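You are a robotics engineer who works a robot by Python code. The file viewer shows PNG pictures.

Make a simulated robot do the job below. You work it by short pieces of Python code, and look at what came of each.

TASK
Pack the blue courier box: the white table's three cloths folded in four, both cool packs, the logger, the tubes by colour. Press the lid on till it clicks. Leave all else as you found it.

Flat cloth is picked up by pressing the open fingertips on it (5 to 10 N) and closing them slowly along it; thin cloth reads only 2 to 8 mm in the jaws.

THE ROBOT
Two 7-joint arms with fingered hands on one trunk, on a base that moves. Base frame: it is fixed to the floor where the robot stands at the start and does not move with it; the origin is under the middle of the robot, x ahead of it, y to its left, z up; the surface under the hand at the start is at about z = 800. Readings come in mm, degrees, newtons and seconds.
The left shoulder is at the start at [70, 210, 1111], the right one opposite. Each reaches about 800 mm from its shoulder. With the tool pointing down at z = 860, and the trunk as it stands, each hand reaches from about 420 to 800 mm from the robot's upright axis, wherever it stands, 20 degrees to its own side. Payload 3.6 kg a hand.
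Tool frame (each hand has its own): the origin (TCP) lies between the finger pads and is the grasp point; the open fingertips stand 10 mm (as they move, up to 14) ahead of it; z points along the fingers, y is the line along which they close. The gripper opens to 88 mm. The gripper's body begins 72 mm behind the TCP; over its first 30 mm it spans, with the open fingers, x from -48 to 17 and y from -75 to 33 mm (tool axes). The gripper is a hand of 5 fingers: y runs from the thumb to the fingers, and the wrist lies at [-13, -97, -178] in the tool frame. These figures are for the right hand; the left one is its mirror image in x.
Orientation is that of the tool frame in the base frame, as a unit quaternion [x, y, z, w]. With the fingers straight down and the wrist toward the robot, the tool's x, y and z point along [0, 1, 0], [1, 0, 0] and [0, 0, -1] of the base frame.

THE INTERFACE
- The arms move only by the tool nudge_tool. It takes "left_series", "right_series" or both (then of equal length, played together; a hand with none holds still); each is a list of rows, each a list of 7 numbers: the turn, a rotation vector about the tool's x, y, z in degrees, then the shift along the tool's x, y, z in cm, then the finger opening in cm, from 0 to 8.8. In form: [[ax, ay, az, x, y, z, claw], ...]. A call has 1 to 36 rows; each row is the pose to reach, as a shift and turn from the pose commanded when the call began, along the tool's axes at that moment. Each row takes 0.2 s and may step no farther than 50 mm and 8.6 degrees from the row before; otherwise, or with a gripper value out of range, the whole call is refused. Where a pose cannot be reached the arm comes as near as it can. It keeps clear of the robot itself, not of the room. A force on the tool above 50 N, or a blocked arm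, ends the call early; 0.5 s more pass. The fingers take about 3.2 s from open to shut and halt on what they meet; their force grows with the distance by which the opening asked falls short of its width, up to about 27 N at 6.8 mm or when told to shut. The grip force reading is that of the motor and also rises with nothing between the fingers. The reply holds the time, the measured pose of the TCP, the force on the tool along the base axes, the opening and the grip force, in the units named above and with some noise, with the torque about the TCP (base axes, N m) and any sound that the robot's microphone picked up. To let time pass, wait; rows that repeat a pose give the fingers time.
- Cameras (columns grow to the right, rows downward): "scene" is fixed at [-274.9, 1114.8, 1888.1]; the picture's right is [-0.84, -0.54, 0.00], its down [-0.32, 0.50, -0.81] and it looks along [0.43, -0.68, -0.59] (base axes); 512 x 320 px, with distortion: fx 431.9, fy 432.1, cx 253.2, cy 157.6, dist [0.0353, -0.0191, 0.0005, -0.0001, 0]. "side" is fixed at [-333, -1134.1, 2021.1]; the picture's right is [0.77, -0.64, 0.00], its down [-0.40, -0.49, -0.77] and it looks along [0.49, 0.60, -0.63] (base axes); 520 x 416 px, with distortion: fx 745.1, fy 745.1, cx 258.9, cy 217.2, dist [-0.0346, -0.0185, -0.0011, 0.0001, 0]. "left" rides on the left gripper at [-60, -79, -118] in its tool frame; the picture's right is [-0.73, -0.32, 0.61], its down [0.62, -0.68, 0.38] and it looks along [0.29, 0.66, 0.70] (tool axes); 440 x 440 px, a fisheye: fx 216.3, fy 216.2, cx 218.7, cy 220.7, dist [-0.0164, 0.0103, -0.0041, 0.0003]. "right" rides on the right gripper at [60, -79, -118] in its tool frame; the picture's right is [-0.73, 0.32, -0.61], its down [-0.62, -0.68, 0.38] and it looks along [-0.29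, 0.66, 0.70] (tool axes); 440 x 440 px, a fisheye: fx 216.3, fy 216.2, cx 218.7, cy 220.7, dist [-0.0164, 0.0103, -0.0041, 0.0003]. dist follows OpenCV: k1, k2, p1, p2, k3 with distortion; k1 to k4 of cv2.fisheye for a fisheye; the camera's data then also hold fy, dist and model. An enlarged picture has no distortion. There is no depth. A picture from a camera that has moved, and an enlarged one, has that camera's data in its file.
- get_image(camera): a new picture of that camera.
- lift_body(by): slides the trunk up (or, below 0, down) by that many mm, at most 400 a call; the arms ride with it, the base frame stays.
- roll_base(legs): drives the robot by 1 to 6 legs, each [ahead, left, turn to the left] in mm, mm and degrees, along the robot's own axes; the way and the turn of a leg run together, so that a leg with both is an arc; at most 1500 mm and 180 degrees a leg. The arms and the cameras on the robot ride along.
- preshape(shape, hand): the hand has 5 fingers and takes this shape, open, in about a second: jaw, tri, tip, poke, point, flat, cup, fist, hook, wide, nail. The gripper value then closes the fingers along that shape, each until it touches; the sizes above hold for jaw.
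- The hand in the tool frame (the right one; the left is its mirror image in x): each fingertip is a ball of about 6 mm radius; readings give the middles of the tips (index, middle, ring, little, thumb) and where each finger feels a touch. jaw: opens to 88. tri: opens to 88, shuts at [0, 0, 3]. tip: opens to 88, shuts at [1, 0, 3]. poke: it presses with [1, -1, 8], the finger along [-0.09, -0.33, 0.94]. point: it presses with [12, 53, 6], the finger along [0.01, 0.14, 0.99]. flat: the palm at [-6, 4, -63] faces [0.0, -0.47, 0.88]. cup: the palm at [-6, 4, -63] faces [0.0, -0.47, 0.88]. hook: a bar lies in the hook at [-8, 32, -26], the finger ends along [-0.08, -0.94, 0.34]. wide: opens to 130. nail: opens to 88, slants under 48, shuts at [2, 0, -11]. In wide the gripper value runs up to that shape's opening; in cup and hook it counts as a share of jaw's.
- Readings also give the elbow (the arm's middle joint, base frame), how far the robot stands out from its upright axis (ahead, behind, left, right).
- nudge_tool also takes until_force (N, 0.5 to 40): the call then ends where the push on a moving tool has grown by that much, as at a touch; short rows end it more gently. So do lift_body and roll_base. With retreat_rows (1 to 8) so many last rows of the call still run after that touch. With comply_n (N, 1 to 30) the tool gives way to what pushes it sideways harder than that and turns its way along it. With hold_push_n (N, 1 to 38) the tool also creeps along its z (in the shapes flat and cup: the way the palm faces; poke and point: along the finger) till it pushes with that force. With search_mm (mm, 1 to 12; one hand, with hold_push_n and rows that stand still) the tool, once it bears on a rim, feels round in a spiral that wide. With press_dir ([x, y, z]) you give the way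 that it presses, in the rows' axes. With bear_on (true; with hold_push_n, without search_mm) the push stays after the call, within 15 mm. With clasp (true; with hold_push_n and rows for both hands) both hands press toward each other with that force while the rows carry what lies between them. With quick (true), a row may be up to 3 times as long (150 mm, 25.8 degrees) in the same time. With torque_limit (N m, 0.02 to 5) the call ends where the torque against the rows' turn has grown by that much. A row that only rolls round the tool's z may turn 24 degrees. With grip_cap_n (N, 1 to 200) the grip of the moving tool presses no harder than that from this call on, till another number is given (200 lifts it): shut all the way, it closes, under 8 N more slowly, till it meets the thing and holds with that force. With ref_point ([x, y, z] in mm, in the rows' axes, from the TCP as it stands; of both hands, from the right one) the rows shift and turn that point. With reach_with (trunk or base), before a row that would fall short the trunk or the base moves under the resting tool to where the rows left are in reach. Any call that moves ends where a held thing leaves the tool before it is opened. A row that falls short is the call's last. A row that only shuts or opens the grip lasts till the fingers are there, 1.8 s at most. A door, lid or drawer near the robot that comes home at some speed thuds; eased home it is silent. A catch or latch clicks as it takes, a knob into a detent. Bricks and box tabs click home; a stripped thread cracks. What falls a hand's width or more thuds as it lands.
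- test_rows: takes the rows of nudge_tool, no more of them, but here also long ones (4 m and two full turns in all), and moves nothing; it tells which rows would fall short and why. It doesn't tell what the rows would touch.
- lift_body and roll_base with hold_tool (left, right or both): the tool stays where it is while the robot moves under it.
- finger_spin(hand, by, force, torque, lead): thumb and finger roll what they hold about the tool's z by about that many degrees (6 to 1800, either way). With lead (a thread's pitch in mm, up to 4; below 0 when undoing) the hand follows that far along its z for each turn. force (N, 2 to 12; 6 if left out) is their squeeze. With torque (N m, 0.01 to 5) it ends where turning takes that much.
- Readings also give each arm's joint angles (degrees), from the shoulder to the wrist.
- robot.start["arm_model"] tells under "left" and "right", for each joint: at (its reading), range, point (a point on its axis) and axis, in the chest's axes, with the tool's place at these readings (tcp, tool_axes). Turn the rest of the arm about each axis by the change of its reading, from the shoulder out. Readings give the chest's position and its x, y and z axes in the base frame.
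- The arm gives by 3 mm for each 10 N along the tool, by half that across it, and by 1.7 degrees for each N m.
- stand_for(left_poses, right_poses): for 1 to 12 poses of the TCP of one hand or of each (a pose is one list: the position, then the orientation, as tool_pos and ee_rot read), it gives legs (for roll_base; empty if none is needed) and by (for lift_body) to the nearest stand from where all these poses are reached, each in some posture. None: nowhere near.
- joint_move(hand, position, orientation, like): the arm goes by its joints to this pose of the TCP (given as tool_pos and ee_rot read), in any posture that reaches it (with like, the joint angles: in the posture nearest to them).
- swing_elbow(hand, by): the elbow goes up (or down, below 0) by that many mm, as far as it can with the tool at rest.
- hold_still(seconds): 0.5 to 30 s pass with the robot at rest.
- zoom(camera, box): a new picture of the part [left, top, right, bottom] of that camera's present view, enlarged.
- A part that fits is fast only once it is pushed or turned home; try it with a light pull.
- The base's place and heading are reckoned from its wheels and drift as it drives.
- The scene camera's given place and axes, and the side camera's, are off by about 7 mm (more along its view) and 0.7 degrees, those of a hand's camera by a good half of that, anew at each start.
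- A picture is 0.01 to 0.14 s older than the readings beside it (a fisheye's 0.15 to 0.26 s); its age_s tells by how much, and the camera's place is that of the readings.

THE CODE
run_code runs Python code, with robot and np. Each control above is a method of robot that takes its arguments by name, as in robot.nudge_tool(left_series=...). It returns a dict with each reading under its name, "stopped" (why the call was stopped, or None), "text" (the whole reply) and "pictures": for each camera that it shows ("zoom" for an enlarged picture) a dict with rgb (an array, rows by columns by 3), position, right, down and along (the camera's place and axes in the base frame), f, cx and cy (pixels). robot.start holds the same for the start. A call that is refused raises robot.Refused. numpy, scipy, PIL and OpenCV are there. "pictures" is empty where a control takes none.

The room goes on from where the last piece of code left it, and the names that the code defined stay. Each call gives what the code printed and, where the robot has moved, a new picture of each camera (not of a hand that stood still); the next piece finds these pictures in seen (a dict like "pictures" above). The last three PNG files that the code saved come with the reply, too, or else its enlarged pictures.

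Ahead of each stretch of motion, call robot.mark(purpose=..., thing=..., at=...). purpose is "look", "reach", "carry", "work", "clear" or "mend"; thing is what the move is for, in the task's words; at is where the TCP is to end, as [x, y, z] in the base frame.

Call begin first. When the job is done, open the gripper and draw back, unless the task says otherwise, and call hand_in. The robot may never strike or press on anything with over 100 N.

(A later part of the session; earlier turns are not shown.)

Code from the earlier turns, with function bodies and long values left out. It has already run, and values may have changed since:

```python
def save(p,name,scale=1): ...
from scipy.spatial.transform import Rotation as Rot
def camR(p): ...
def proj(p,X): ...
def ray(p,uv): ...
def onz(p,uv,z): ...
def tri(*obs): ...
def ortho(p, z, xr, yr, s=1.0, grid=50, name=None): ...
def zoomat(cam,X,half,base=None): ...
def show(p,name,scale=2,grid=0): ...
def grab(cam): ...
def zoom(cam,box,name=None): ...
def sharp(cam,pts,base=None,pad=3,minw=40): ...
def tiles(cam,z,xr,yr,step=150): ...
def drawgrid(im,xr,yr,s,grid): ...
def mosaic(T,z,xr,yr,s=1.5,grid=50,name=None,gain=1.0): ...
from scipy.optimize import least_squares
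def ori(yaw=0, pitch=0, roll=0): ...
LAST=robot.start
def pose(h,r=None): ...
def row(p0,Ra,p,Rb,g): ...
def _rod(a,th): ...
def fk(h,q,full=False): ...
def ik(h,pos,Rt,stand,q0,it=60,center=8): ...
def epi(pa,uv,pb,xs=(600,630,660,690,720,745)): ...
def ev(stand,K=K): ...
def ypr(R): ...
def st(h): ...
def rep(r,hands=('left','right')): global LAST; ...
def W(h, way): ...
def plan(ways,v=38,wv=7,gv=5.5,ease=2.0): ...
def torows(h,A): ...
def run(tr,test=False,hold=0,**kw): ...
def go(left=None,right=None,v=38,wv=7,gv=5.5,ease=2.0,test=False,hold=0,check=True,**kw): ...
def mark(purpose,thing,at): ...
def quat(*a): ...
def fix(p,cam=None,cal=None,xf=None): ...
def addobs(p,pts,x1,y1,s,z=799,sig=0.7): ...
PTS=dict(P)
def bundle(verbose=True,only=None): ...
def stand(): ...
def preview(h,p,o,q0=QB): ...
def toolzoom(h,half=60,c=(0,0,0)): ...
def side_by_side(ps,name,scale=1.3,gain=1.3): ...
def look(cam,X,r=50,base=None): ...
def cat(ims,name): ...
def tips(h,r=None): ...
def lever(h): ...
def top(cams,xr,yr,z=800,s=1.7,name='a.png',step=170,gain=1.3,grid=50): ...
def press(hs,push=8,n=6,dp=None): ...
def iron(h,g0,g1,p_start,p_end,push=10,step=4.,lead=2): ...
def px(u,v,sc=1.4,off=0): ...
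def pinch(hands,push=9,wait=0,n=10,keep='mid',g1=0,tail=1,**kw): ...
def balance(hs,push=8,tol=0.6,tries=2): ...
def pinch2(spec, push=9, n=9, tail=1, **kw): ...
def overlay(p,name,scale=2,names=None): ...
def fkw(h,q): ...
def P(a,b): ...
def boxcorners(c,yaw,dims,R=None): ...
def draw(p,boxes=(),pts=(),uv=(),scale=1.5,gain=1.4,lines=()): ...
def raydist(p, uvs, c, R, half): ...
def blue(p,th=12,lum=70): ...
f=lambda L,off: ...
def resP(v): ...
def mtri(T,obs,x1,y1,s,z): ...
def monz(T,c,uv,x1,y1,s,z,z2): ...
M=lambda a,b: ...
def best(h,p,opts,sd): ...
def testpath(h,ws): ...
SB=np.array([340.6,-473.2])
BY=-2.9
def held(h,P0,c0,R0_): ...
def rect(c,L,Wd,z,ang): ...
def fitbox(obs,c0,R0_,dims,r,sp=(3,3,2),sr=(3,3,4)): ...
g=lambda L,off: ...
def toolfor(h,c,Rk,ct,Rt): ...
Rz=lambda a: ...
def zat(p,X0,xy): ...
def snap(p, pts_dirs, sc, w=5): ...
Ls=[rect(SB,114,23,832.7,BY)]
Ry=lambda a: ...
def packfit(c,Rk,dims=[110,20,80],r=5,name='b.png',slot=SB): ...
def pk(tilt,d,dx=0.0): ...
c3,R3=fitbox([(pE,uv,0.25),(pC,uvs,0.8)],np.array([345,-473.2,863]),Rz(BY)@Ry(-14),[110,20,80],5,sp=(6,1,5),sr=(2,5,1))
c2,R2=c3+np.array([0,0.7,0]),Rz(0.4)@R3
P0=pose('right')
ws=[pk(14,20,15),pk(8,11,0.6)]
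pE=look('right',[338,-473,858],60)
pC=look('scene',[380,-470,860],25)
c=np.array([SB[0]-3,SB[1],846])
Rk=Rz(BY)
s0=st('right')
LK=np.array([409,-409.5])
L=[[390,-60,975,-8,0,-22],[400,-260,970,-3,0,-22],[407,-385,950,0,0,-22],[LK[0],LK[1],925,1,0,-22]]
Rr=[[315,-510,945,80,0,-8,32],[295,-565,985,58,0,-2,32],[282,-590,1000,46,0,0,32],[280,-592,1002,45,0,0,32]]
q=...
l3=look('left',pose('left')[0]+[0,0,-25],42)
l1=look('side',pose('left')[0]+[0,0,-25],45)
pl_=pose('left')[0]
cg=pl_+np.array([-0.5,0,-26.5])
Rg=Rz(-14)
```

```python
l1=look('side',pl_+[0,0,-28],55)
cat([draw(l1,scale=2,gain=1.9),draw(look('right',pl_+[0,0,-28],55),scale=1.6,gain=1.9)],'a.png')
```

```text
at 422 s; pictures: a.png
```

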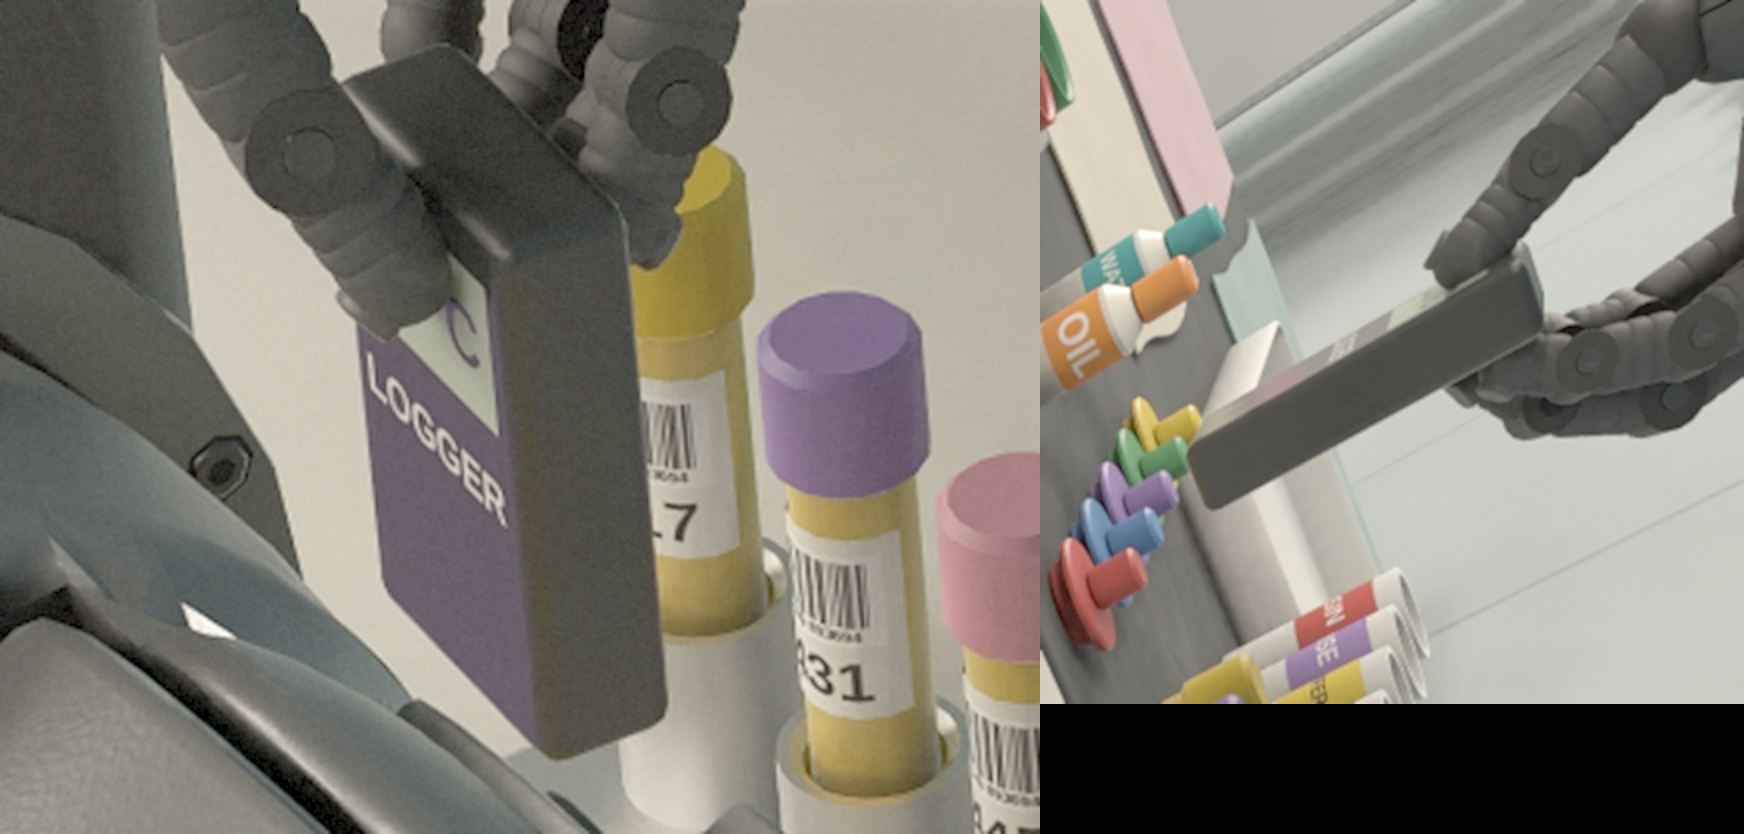

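```python
l2=look('right',pl_+[0,0,-28],55)
uvS=snap(l1,[((360,72),(420,49),3),((470,60),(605,195),4),((632,290),(665,690),5),((640,729),(575,754),3),((525,746),(400,610),4),((382,560),(359,360),4)],2,w=4)
uvL=snap(l3,[((240,268),(440,152),5),((505,160),(545,222),3),((570,280),(645,490),5),((630,537),(410,663),5),((355,660),(305,597),3)],2,w=4)
uvR=snap(l2,[((1210-1040,430),(1400-1040,308),4),((1235-1040,500),(1440-1040,389),4),((1192-1040,462),(1206-1040,495),2),((1533-1040,270),(1543-1040,300),2)],1.6,w=4)
def resL(w):
    R=Rot.from_rotvec(np.radians(w[3:6])).as_matrix()@Rz(-4); d=w[6:9]; r=w[9]; out=[]
    for p,uv,sg,o in ((l3,uvL,.2,np.zeros(3)),(l1,uvS,.25,w[10:13]),(l2,uvR,.4,w[13:16])):
        out+=list((raydist(p,uv,cg+w[:3]+o,R,d/2-r)-r)/sg)
    return np.r_[out,w[10:]/1.5,(r-2)/1]
w0=np.r_[np.zeros(6),15,39,70,2,np.zeros(6)]
s=least_squares(resL,w0,loss='soft_l1',jac=lambda w:np.array([(resL(w+.15*e)-resL(w-.15*e))/.3 for e in np.eye(16)]).T); w=s.x
print(w.round(2),np.sqrt(np.diag(np.linalg.inv(s.jac.T@s.jac))).round(2),s.fun.round(1))
cL=cg+w[:3]; RL=Rot.from_rotvec(np.radians(w[3:6])).as_matrix()@Rz(-4); DL=w[6:9]; PL=pose('left')
print(cL-PL[0],Rot.from_matrix(RL).as_euler('zyx',degrees=True))
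cat([draw(p,[boxcorners(cL,0,DL,RL)],uv=uv,scale=1.4,gain=1.9) for p,uv in ((l3,uvL),(l1,uvS),(l2,uvR))],'a.png')
```

```text
[-0.3  2.  -0.1 -0.1  0.5 -1.6 15.5 39.2 69.3  1.8  0.2 -0.5 -0.5  0.4
 -0.2 -0.9] [0.3 0.1 0.7 0.2 0.3 0.4 0.3 0.4 0.4 0.6 0.6 1.2 0.9 0.5 1.4 0.7] [-1.   1.1  3.4 -0.2 -0.5 -0.2  0.   0.4 -0.7 -0.6  0.   0.5  0.7 -0.2
 -0.1  0.1  0.3  0.2  0.5  0.3 -0.7  0.  -0.2 -0.6  2.1 -0.6  0.4 -1.3
  0.  -0.1  0.   0.   0.1  0.2 -0.2 -0.3 -0.3 -0.3 -0.   0.   0.1  0.
  0.1  0.2 -6.4 -7.8  0.1  1.4 -0.2 -0.1 -0.1  0.1  0.2  0.5  0.4 -0.3
  0.1 -0.3 -0.3  0.2 -0.1 -0.6 -0.2]
[ -0.9   2.  -26.6] [-5.6  0.5 -0.1]
at 422 s; pictures: a.png
```

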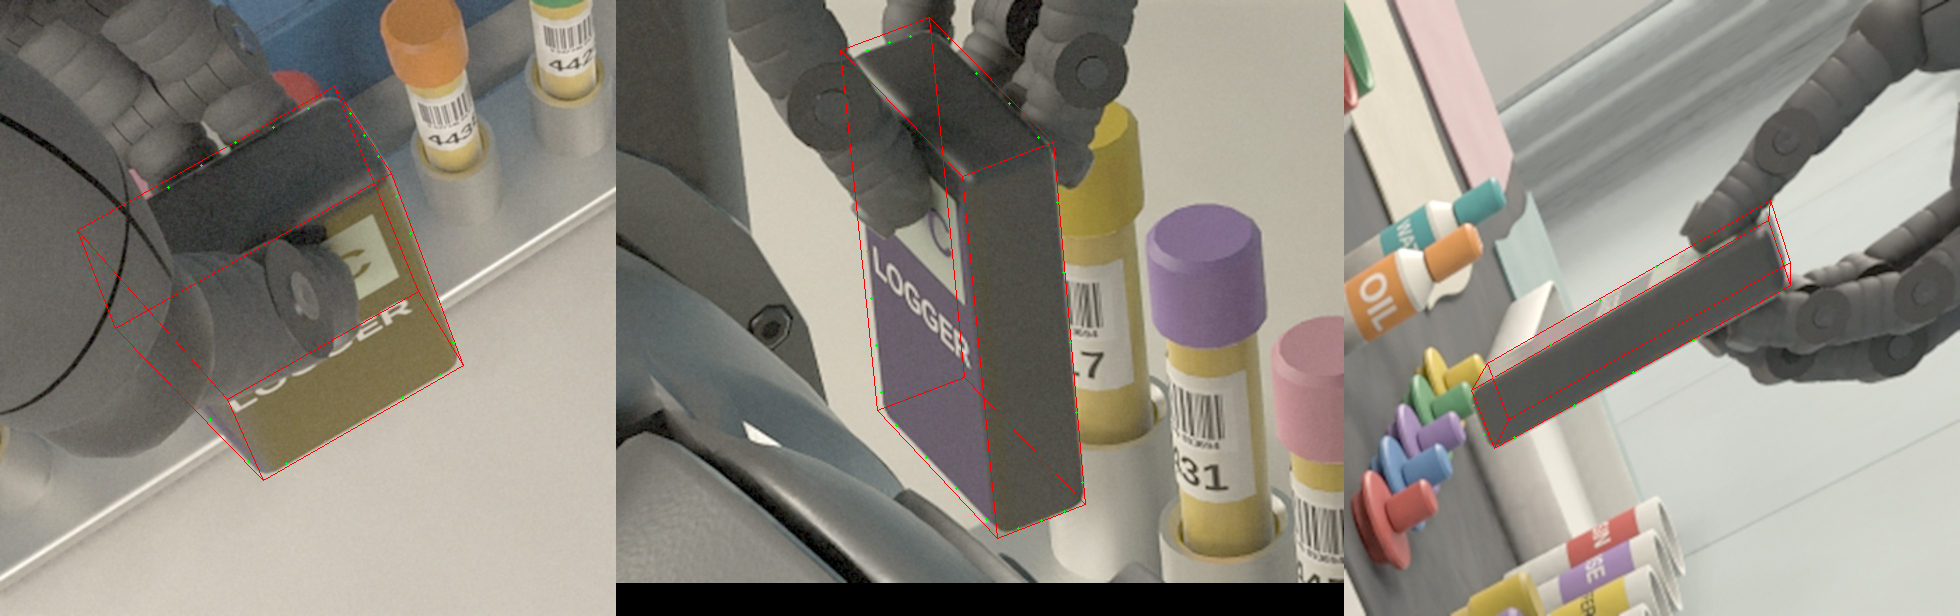

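```python
import inspect
print(st('left')); print(st('right'))
p=robot.get_image(camera='side')
p2=robot.get_image(camera='scene')
print(p.keys())
```

```text
[385.  101.5 978.3 -10.    0.2 -22.2   4. ]
[ 325.  -473.4  914.2   92.6   -1.   -11.8   32. ]
dict_keys(['stopped', 'text', 'taken', 'pictures'])
at 422 s; pictures: none, as the robot has not moved
```

```python
from PIL import Image
a=grab('side'); b=grab('scene'); c=grab('right'); d=grab('left')
cat([Image.fromarray(a['rgb']),Image.fromarray(b['rgb'])],'a.png')
cat([Image.fromarray(d['rgb']),Image.fromarray(c['rgb'])],'b.png')
```

```text
at 422 s; pictures: a.png, b.png
```

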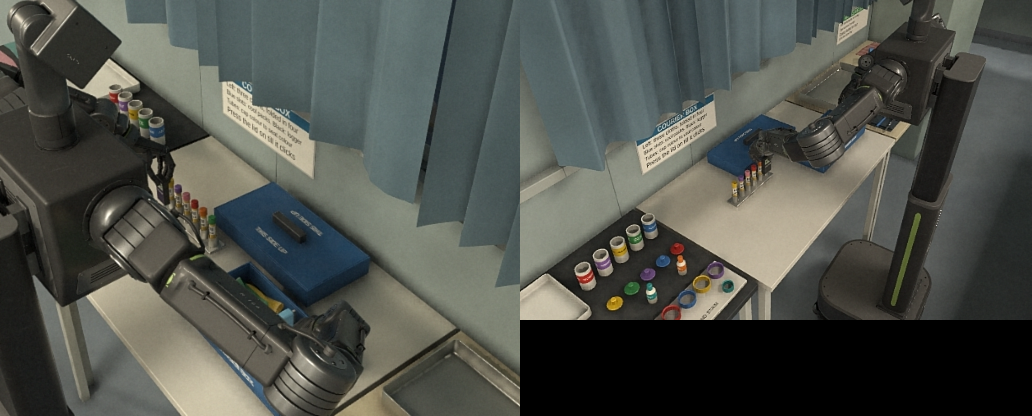

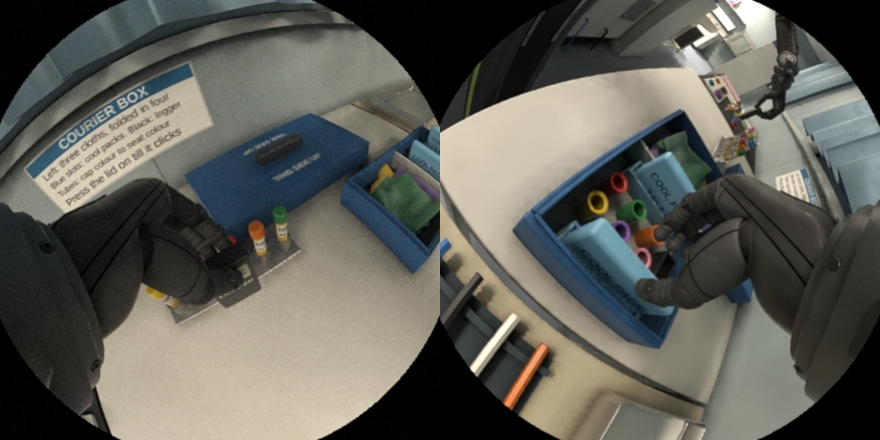

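```python
L=[[390,-60,975,-9,0,-22],[400,-260,970,-9,0,-22],[405,-385,952,-8.5,0,-22],[407,-411,930,-8.5,0,-22]]
Rr=[[315,-510,945,80,0,-8,32],[295,-565,985,58,0,-2,32],[282,-590,1000,46,0,0,32],[280,-592,1002,45,0,0,32]]
go(left=L,right=Rr,test=True)
testpath('left',L+[[407,-411,868]])
print(LAST['left_joint angles'],LAST['right_joint angles'],LAST['left_elbow'] if 'left_elbow' in LAST else [k for k in LAST])
```

```text
16 rows: ['every row is in reach']
['every row is in reach']
[15.2, 87.9, -49.6, 119.9, 68.6, -19.3, 34.8] [27.4, 80.5, -66.0, 114.2, 104.0, -36.1, -86.5] [82.0, 324.0, 1285.0]
at 422 s; pictures: scene, side
```

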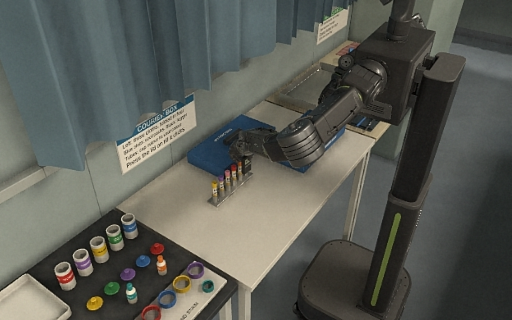

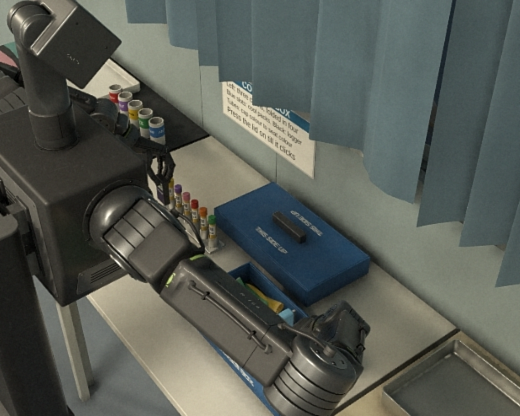

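```python
mark('carry','logger',[407,-411,930])
go(left=L,right=Rr)
T=top(('left','right'),(230,470),(-530,-290),z=835,s=3,step=120,gain=1.5)
```

```text
t 426.6 stopped: None base [-19.4, -192.0, -0.4] chest 1312.6
  left [ 408.2 -410.4  929.7] ypr [ -8.4   0.  -22.2] F [-0.3, 1.0, -0.7] w 9.5 gf 12.0 q [40, -4, -78, 84, 7, -66, 84]
  right [ 280.5 -593.3 1002.3] ypr [45.3  0.1  0.3] F [-0.1, 0.3, -0.8] w 31.9 gf 0.0 q [30, 111, -74, 122, 140, -21, -78]
  > left_touch: [[-4.6, 7.7, 3.9], [8.4, 7.7, 3.1], [23.0, 5.5, -0.1], -, [0.1, -8.4, 2.0]]
  > left joints allow a turn about the tool's z of: [120.0, -20.0]
  > right joints allow a turn about the tool's z of: [60.0, -70.0]
  > stops so far: 1, the hardest at 66 N
at 427 s; pictures: scene, right, left, side, a.png
```

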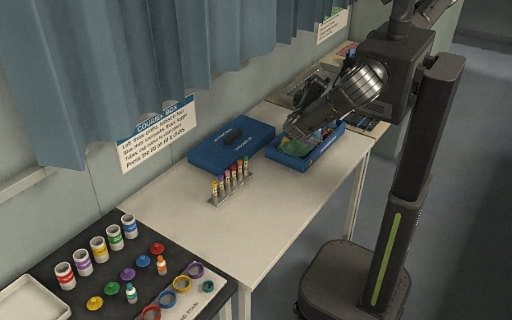

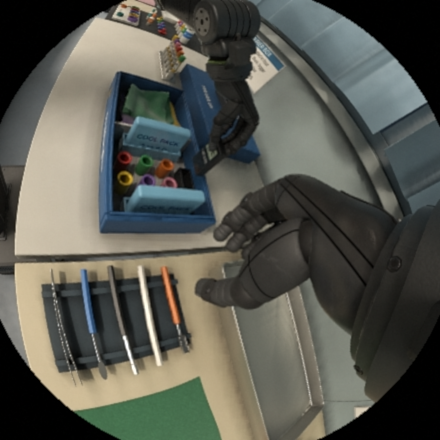

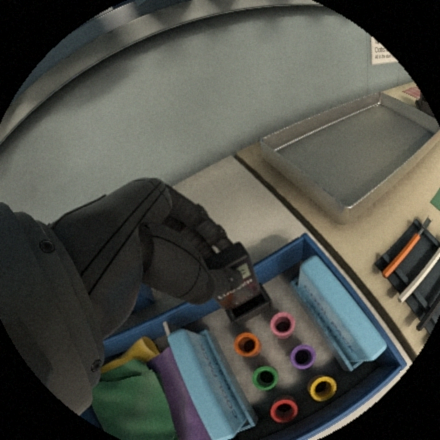

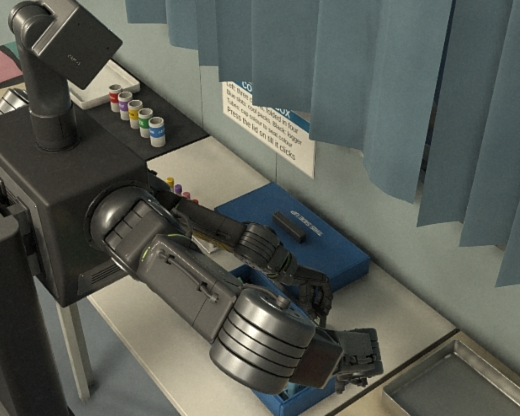

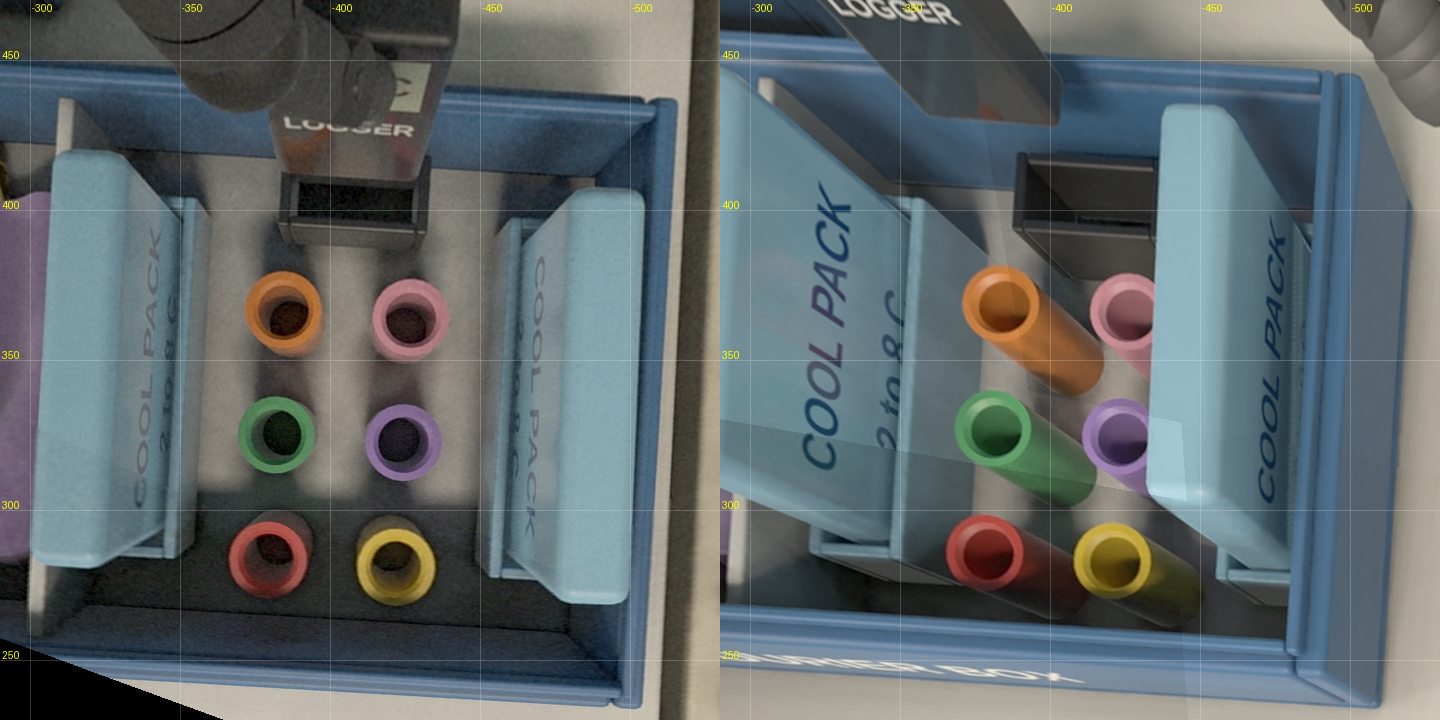

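```python
ob={'O':((283,310),(280,303)),'P':((410,318),(408,311)),'G':((276,434),(273,428)),'V':((403,442),(400,436)),'R':((268,559),(265,552)),'Y':((395,567),(392,560))}
for k,(a,b) in ob.items():
    print(k,mtri(T,[('left',a),('right',b)],470,-290,3,835),monz(T,'left',a,470,-290,3,835,837.6),monz(T,'right',b,470,-290,3,835,837.6),PTS['t'+k].round(1))
T2=top(('left','right'),(370,450),(-450,-370),z=831,s=9,step=80,gain=2.0,grid=10,name='a.png')
ck,Rk=held('left',PL,cL,RL); print(ck,Rot.from_matrix(Rk).as_euler('ZYX',degrees=True),DL)
pl=look('left',[408,-409,860],48); pr=look('right',[408,-409,865],55)
C=boxcorners(ck,0,DL,Rk)
cat([draw(pl,[C],scale=1.6,gain=2),draw(pr,[C],scale=1.6,gain=2)],'b.png')
```

```text
O (array([ 366.8, -385. ,  837.5]), [0.6, 0.6]) [ 366.3 -384.6  837.6] [ 367.3 -385.4  837.6] [ 369.6 -385.3  837.8]
P (array([ 364.3, -426.9,  837. ]), [0.7, 0.7]) [ 363.6 -426.5  837.6] [ 364.6 -427.7  837.6] [ 367.7 -427.4  837.6]
G (array([ 325.8, -382.6,  837.4]), [0.5, 0.5]) [ 325.4 -382.3  837.6] [ 326.  -383.1  837.6] [ 328.5 -383.2  837.6]
V (array([ 323.1, -424.5,  837.2]), [0.5, 0.5]) [ 322.8 -424.2  837.6] [ 323.3 -425.   837.6] [ 326.5 -425.2  837.5]
R (array([ 284.6, -380. ,  837.6]), [0.6, 0.6]) [ 284.2 -379.7  837.6] [ 285.  -380.4  837.6] [ 287.4 -381.   837.5]
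Y (array([ 282. , -421.9,  837.5]), [0.6, 0.6]) [ 281.6 -421.5  837.6] [ 282.4 -422.4  837.6] [ 285.4 -423.1  837.3]
[ 407.2 -408.5  903.1] [-4.1  0.7 -0.3] [15.5 39.2 69.3]
at 427 s; pictures: a.png, b.png
```

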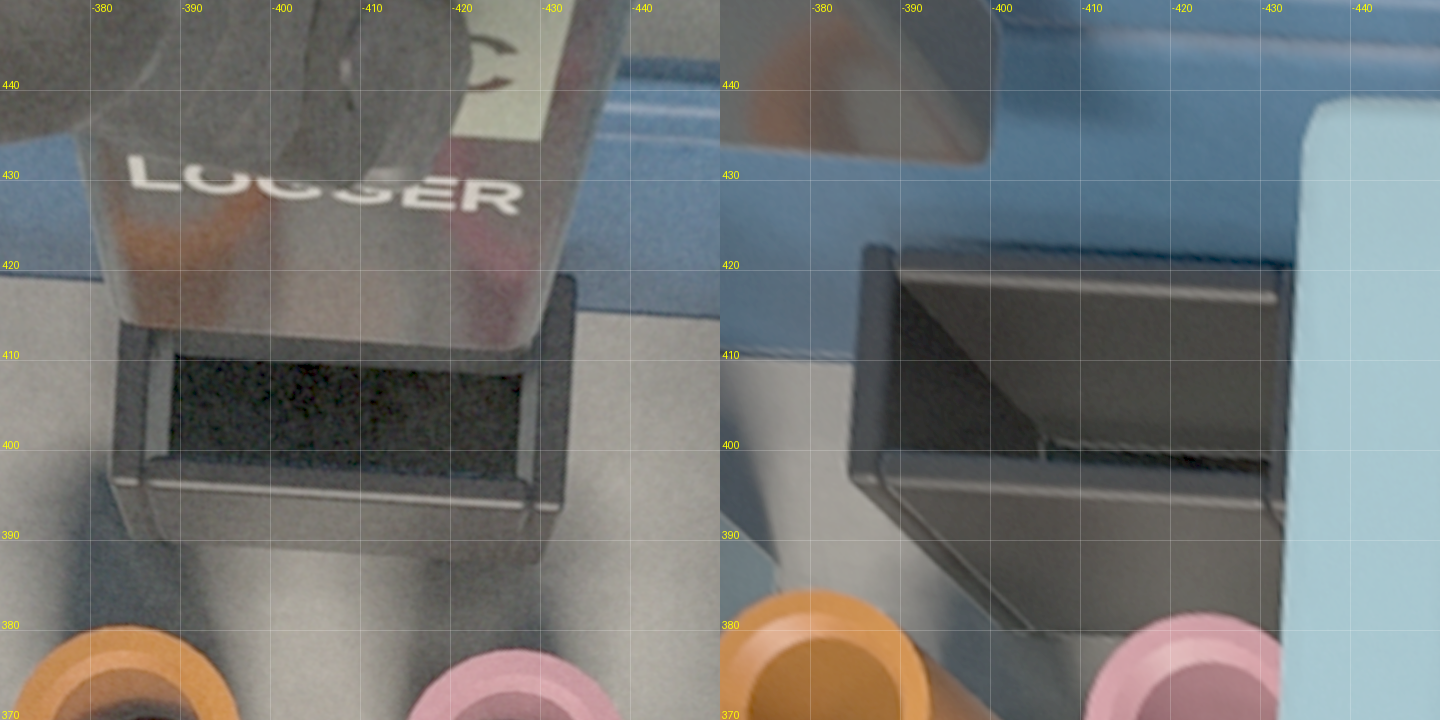

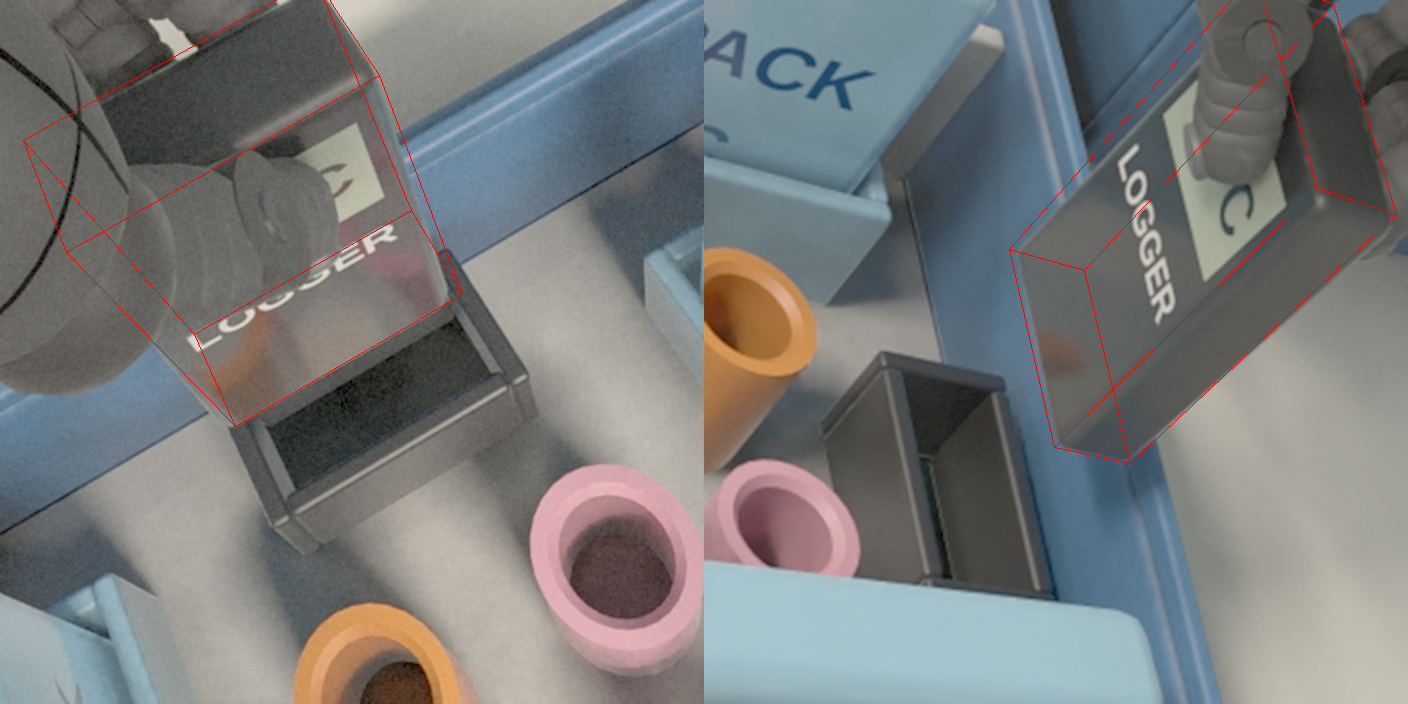

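```python
BY=-3.5
SL=np.array([407.9,-408.7])
Rt=Rot.from_euler('z',BY,degrees=True).as_matrix()
w=toolfor('left',ck,Rk,[SL[0],SL[1],835.5+35],Rt); print(w.round(1))
mark('carry','logger',[w[0],w[1],869])
go(left=[list(w)],v=14,until_force=5)
ck,Rk=held('left',PL,cL,RL); print(ck,Rot.from_matrix(Rk).as_euler('ZYX',degrees=True))
pl=look('left',[408,-409,845],40); pr=look('right',[408,-409,850],45)
C=boxcorners(ck,0,DL,Rk)
S=rect(SL,19.2,43.3,831,BY); print(np.array(S).round(1))
cat([draw(pl,[C],scale=1.6,gain=2,lines=[S]),draw(pr,[C],scale=1.6,gain=2,lines=[S])],'b.png')
cat([draw(pl,scale=1.6,gain=2),draw(pr,scale=1.6,gain=2)],'a.png')
```

```text
[ 408.6 -410.7  897.1   -7.9    0.7  -21.9]
t 428.7 stopped: None base [-19.4, -192.0, -0.4] chest 1312.3
  left [ 408.2 -410.4  896.9] ypr [ -7.9   0.4 -21.7] F [-1.1, 0.6, -0.4] w 10.6 gf 11.7 q [43, -4, -86, 79, 7, -61, 92]
  > left_touch: [[-5.5, 6.7, 4.0], [9.8, 8.2, 2.2], [23.1, 7.5, -0.2], -, [0.9, -9.2, 2.2]]
  > left joints allow a turn about the tool's z of: [120.0, -20.0]
  > stops so far: 1, the hardest at 66 N
[ 407.4 -408.3  870.3] [-3.6  0.3  0.2]
[[ 418.8 -387.7  831. ]
 [ 416.2 -430.9  831. ]
 [ 397.  -429.7  831. ]
 [ 399.6 -386.5  831. ]
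 [ 418.8 -387.7  831. ]]
at 429 s; pictures: scene, left, side, b.png, a.png
```

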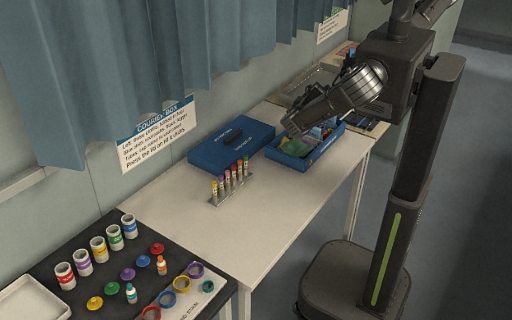

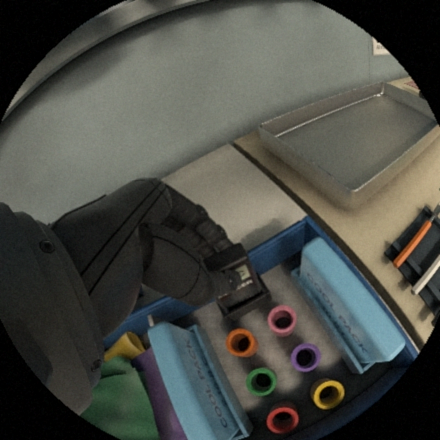

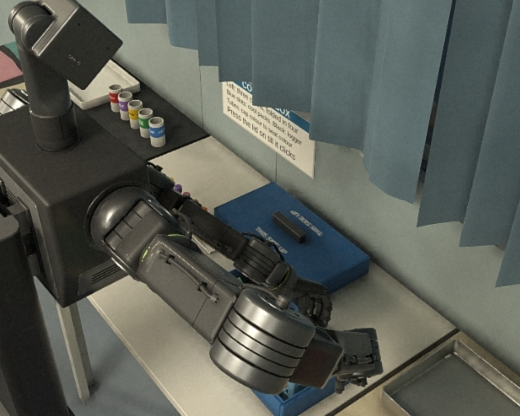

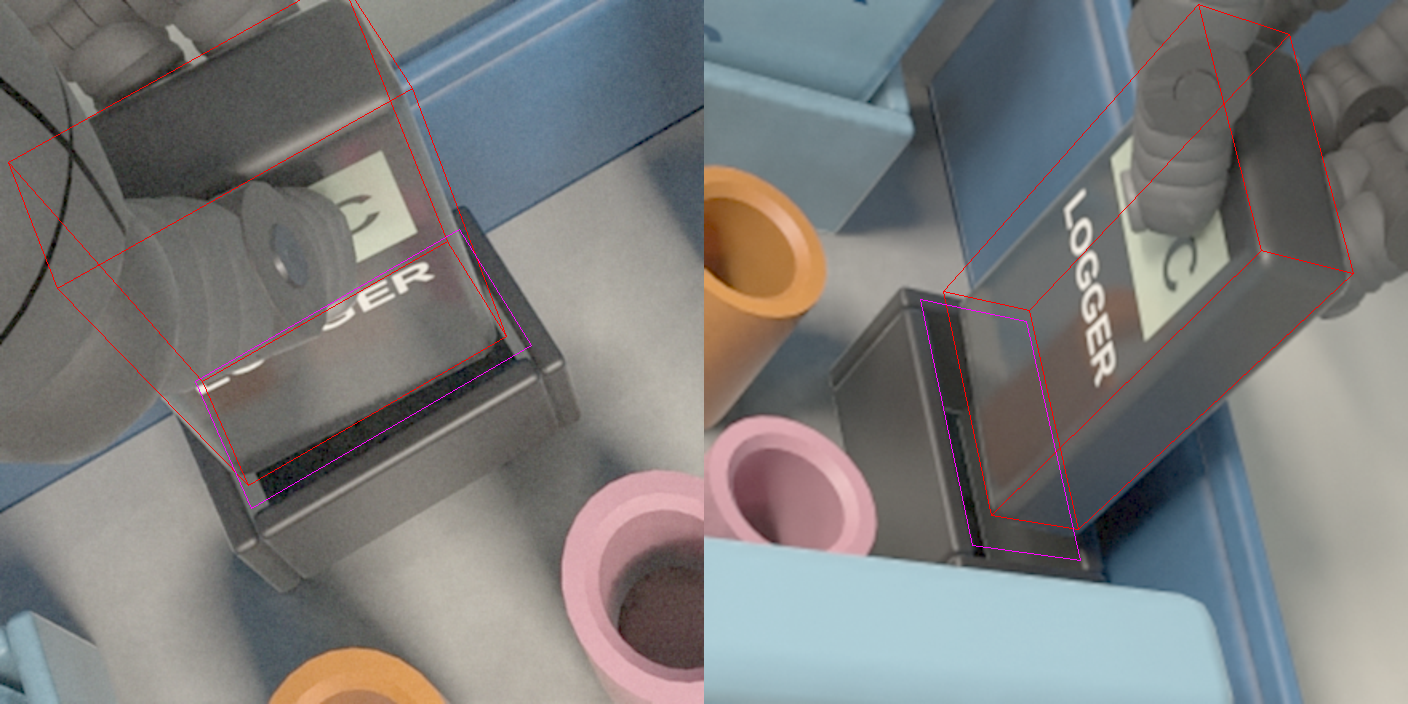

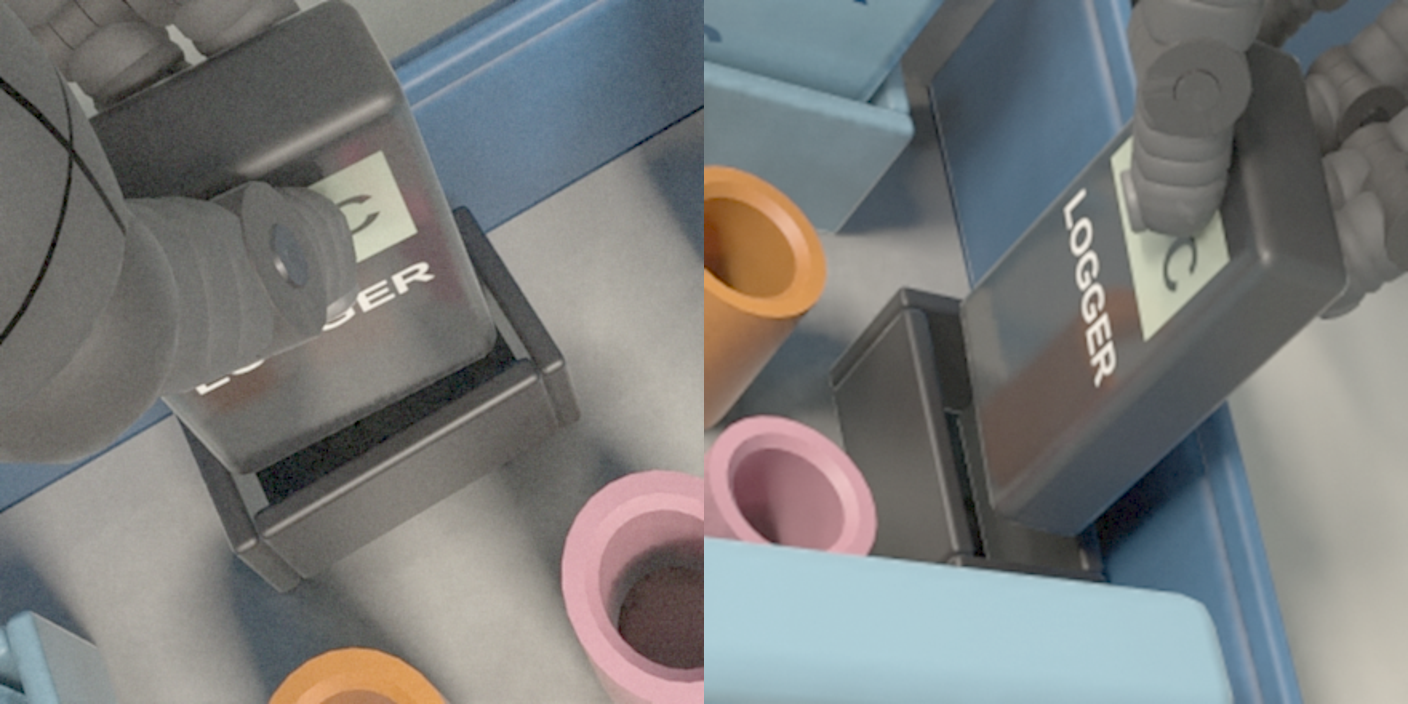

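```python
sc=1.6
uL=snap(pl,[((265,468),(478,361),6),((488,308),(412,112),5),((393,68),(364,20),2),((105,110),(305,10),4),((170,408),(222,462),3)],sc,w=4)
o=704
uR=snap(pr,[((965-o,320),(986-o,490),5),((1005-o,517),(1060-o,532),2),((1110-o,510),(1320-o,315),5),((978-o,285),(1120-o,135),5),((1338-o,245),(1308-o,100),3)],sc,w=4)
c1,R1=fitbox([(pl,u,.3) for u in uL]+[(pr,u,.4) for u in uR],ck,Rk,[16,40,70],2.0)
print(c1,Rot.from_matrix(R1).as_euler('ZYX',degrees=True), 'bottom',c1-R1[:,2]*35)
C=boxcorners(c1,0,[16,40,70],R1)
cat([draw(pl,[C],scale=1.6,gain=2,uv=uL),draw(pr,[C],scale=1.6,gain=2,uv=uR)],'b.png')
for z in (830,831,832):
    print(z,'L',[onz(pl,px(*q,1.6),z).round(1) for q in [(257,516),(527,358)]],'R',[onz(pr,px(*q,1.6,704),z).round(1) for q in [(922,309),(975,553),(1086,567)]])
```

```text
Traceback (most recent call last):
  File "code176", line 6, in fitbox
    s=least_squares(res,np.full(6,.01),loss='soft_l1',diff_step=None,x_scale=1.0,jac=lambda w:np.array([(res(w+.2*e)-res(w-.2*e))/.4 for e in np.eye(6)]).T)
  File "code176", line 4, in res
    for p,uv,sg in obs: out+=list((raydist(p,uv,c0+w[:3],R,np.array(dims)/2-r)-r)/sg)
                                   ~~~~~~~^^^^^^^^^^^^^^^^^^^^^^^^^^^^^^^^^^^^
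  File "code155", line 23, in raydist
    o,d=ray(p,uv); o2=R.T@(o-c); d2=R.T@d; t0=-o2@d2
        ~~~^^^^^^
  File "code4", line 21, in ray
    x=(uv[0]-p['cx'])/fx; y=(uv[1]-p['cy'])/fy
       ~~^^^
IndexError: invalid index to scalar variable.
at 429 s; pictures: none, as the robot has not moved
```

```python
c1,R1=fitbox([(pl,uL,.3),(pr,uR,.4)],ck,Rk,[16,40,70],2.0)
print(c1,Rot.from_matrix(R1).as_euler('ZYX',degrees=True), 'bottom',c1-R1[:,2]*35)
C=boxcorners(c1,0,[16,40,70],R1)
cat([draw(pl,[C],scale=1.6,gain=2,uv=uL),draw(pr,[C],scale=1.6,gain=2,uv=uR)],'b.png')
for z in (830,831,832):
    print(z,'L',[onz(pl,px(*q,1.6),z).round(1) for q in [(257,516),(527,358)]],'R',[onz(pr,px(*q,1.6,704),z).round(1) for q in [(922,309),(975,553),(1086,567)]])
```

```text
d [ 2.3  0.2 -3.1  0.4  1.4 -4.5] sd [0.3 0.1 0.5 0.3 0.5 1.1] res [ 3.2  2.5  2.   1.4  1.   0.4  0.2  0.3  0.2  0.1 -0.9  0.1 -1.5 -3.9
 -2.2 -2.2 -2.2  3.   2.7  2.5 -1.8 -2.1 -2.5 -2.7 -3.3 -3.2 -0.6  1.8
  1.4  1.2  0.3  2.3 -2.9 -2.7 -2.6 -2.3 -1.8  1.8  1.1  0.3]
[ 409.7 -408.1  867.2] [-8.1  1.8  0.5] bottom [ 408.6 -407.6  832.2]
830 L [array([ 398.8, -386.5,  830. ]), array([ 396.4, -428.3,  830. ])] R [array([ 400.2, -387.6,  830. ]), array([ 397.8, -430.4,  830. ]), array([ 417.7, -431.3,  830. ])]
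831 L [array([ 398.4, -386.6,  831. ]), array([ 396. , -428.2,  831. ])] R [array([ 399.4, -388.3,  831. ]), array([ 397., -431.,  831.]), array([ 416.9, -431.9,  831. ])]
832 L [array([ 398.1, -386.8,  832. ]), array([ 395.7, -428.1,  832. ])] R [array([ 398.7, -389.1,  832. ]), array([ 396.3, -431.6,  832. ]), array([ 416.1, -432.5,  832. ])]
at 429 s; pictures: b.png
```

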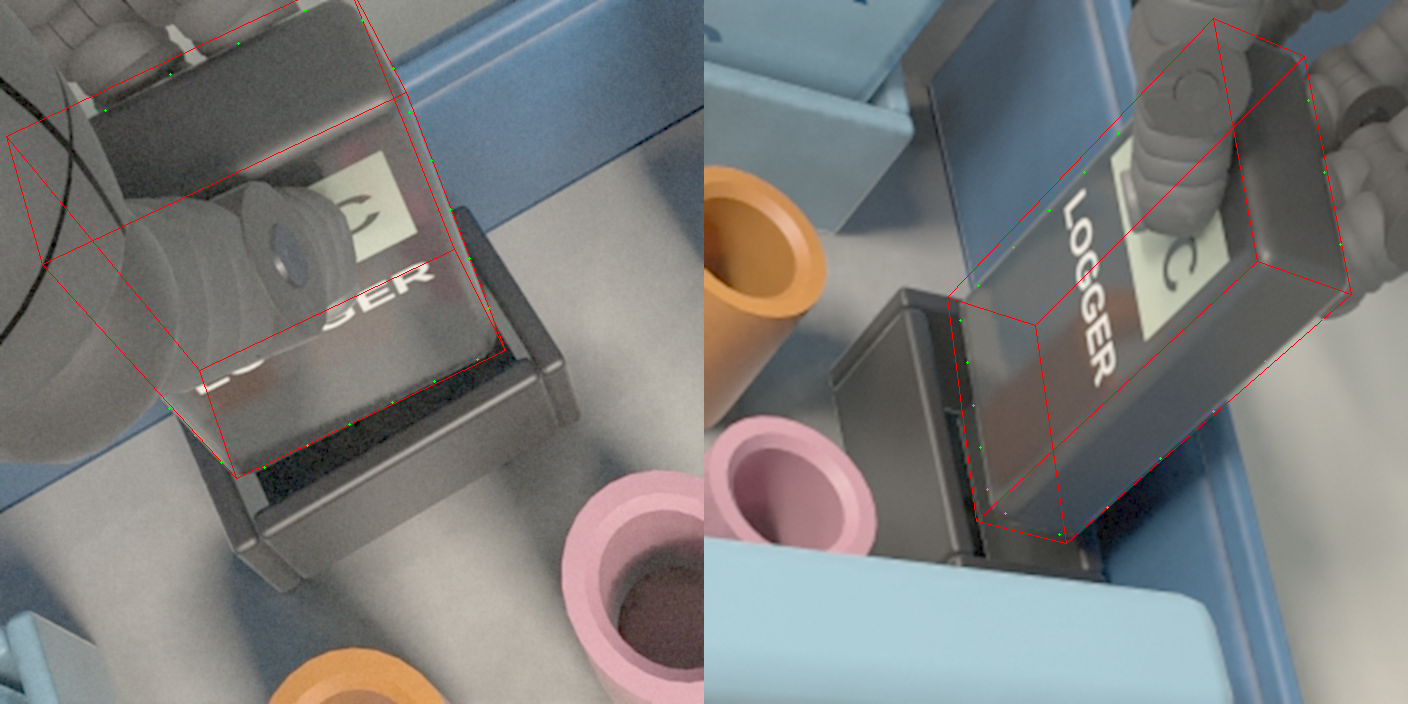

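```python
for dims in (DL,[16,40,70]):
  for ob in ([(pl,uL,.3)],[(pr,uR,.4)],[(pl,uL,.3),(pr,uR,.4)]):
    c1,R1=fitbox(ob,ck,Rk,dims,2.0,sp=(3,3,0.5),sr=(2,2,4))
    print(c1,Rot.from_matrix(R1).as_euler('ZYX',degrees=True), 'bottom',c1-R1[:,2]*35)
print([onz(pl,u,836).round(1) for u in uL[:6]])
print([onz(pr,u,836).round(1) for u in uR[:7]])
```

```text
d [-0.2  0.6  0.3  0.4  0.7 -2.7] sd [0.3 0.1 0.6 0.3 0.3 0.6] res [-0.3 -0.3 -0.1 -0.1  0.1  0.1  0.7  0.7  0.5  0.2 -0.8  0.6 -0.4 -0.1
  0.9  0.1 -0.5  0.6  0.6  0.4]
[ 407.1 -407.6  870.6] [-6.3  1.   0.6] bottom [ 406.6 -407.2  835.6]
d [ 0.6 -2.2 -0.1  0.3  0.9 -3.8] sd [0.5 0.5 0.5 0.7 0.5 0.7] res [ 0.5  0.3  0.3  0.1 -0.1 -3.1 -0.2  0.1 -0.1 -0.1 -0.8  1.4 -0.4 -0.4
 -0.5 -0.4  0.1  0.2 -0.1 -0.7]
[ 408.  -410.5  870.1] [-7.3  1.3  0.4] bottom [ 407.2 -410.1  835.2]
d [ 2.  -0.1 -2.7  0.5  2.2 -3.6] sd [0.3 0.1 0.5 0.3 0.5 1. ] res [ 1.8  1.5  1.4  1.1  0.9  0.9 -0.1  0.1  0.1  0.1 -0.9  0.1 -1.3 -3.
 -1.8 -2.6 -2.5  5.1  4.7  4.2 -2.  -2.2 -2.3 -2.4 -2.4 -2.2  0.6  2.9
  2.1  1.6  0.4  2.1 -2.7 -2.5 -2.1 -1.6 -0.7  1.7  1.3  0.8]
[ 409.4 -408.4  867.6] [-7.1  2.5  0.5] bottom [ 407.9 -407.9  832.6]
d [ 0.   0.8 -0.2 -0.1  0.1 -3.2] sd [0.3 0.1 0.5 0.3 0.3 0.6] res [ 0.2  0.1  0.1 -0.1 -0.1  0.  -0.5 -0.1 -0.   0.1 -0.8  0.9 -0.3 -0.3
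  0.7 -0.2 -0.3 -0.6 -0.3  0. ]
[ 407.4 -407.5  870.1] [-6.8  0.4  0.1] bottom [ 407.2 -407.4  835.1]
d [ 1.  -1.7 -0.5  0.5  0.2 -5.2] sd [0.7 0.6 0.7 0.7 0.5 0.9] res [ 1.6  0.8  0.3 -0.2 -0.8 -3.2 -0.7 -0.4 -0.4 -0.2 -0.8  1.5 -0.5 -0.7
 -1.  -1.  -0.6  0.3 -0.6 -1.7]
[ 408.4 -410.   869.8] [-8.7  0.6  0.7] bottom [ 408.1 -409.5  834.9]
d [ 1.7  0.3 -2.2  0.2  1.  -3.6] sd [0.4 0.2 0.6 0.4 0.5 1.2] res [ 2.2  1.9  1.6  1.4  1.2  1.  -0.2 -0.1 -0.1 -0.1 -1.   0.2 -1.1 -2.8
 -1.4 -2.1 -2.3  2.1  2.   2.  -1.7 -2.1 -2.1 -2.1 -2.3 -2.1  0.8  2.3
  2.1  2.2  1.4  3.7 -3.7 -4.  -4.  -3.7 -3.7  1.3  1.   0.5]
[ 409.1 -407.9  868.1] [-7.2  1.3  0.3] bottom [ 408.3 -407.6  833.1]
[array([ 401.4, -391. ,  836. ]), array([ 400.7, -397.3,  836. ]), array([ 399.9, -403.5,  836. ]), array([ 399.2, -409.8,  836. ]), array([ 398.4, -416. ,  836. ]), array([ 397.7, -422.3,  836. ])]
[array([ 402.1, -393.2,  836. ]), array([ 401.2, -400.8,  836. ]), array([ 400.3, -408.3,  836. ]), array([ 399.3, -415.8,  836. ]), array([ 398.5, -423.1,  836. ]), array([ 400.7, -426.9,  836. ]), array([ 409.5, -429.6,  836. ])]
at 429 s; pictures: none, as the robot has not moved
```

```python
c1=np.array([407.4,-407.6,870.2]); R1=Rot.from_euler('ZYX',[-7.0,0.7,0.4],degrees=True).as_matrix()
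PL=pose('left'); cL,RL=c1,R1
w=toolfor('left',c1,R1,[407.1,-407.9,868.5],Rt); print(w.round(1))
w2=w.copy(); w2[2]=870
go(left=[list(w),list(w2)],v=5,wv=1.5,ease=1,until_force=4.5)
ck,Rk=held('left',PL,cL,RL); print(ck,Rot.from_matrix(Rk).as_euler('ZYX',degrees=True))
pl=look('left',[408,-409,845],45); pr=look('right',[408,-409,850],50)
cat([draw(pl,scale=1.6,gain=2),draw(pr,scale=1.6,gain=2)],'a.png')
```

```text
[ 407.8 -410.4  895.2   -4.4    1.1  -22.1]
t 431.3 stopped: None base [-19.4, -192.0, -0.4] chest 1312.3
  left [ 407.8 -411.2  870. ] ypr [ -4.5   1.3 -22.1] F [-1.0, 1.0, 0.3] w 9.3 gf 12.3 q [40, -6, -86, 74, 1, -59, 96]
  > left_touch: [[-4.7, 7.0, 4.0], [8.8, 6.7, 2.9], [22.4, 6.9, 0.3], -, [0.0, -9.4, 2.6]]
  > left joints allow a turn about the tool's z of: [120.0, -20.0]
  > stops so far: 1, the hardest at 66 N
[ 407.2 -408.6  843.3] [-3.5 -0.2  0. ]
at 431 s; pictures: scene, left, side, a.png
```

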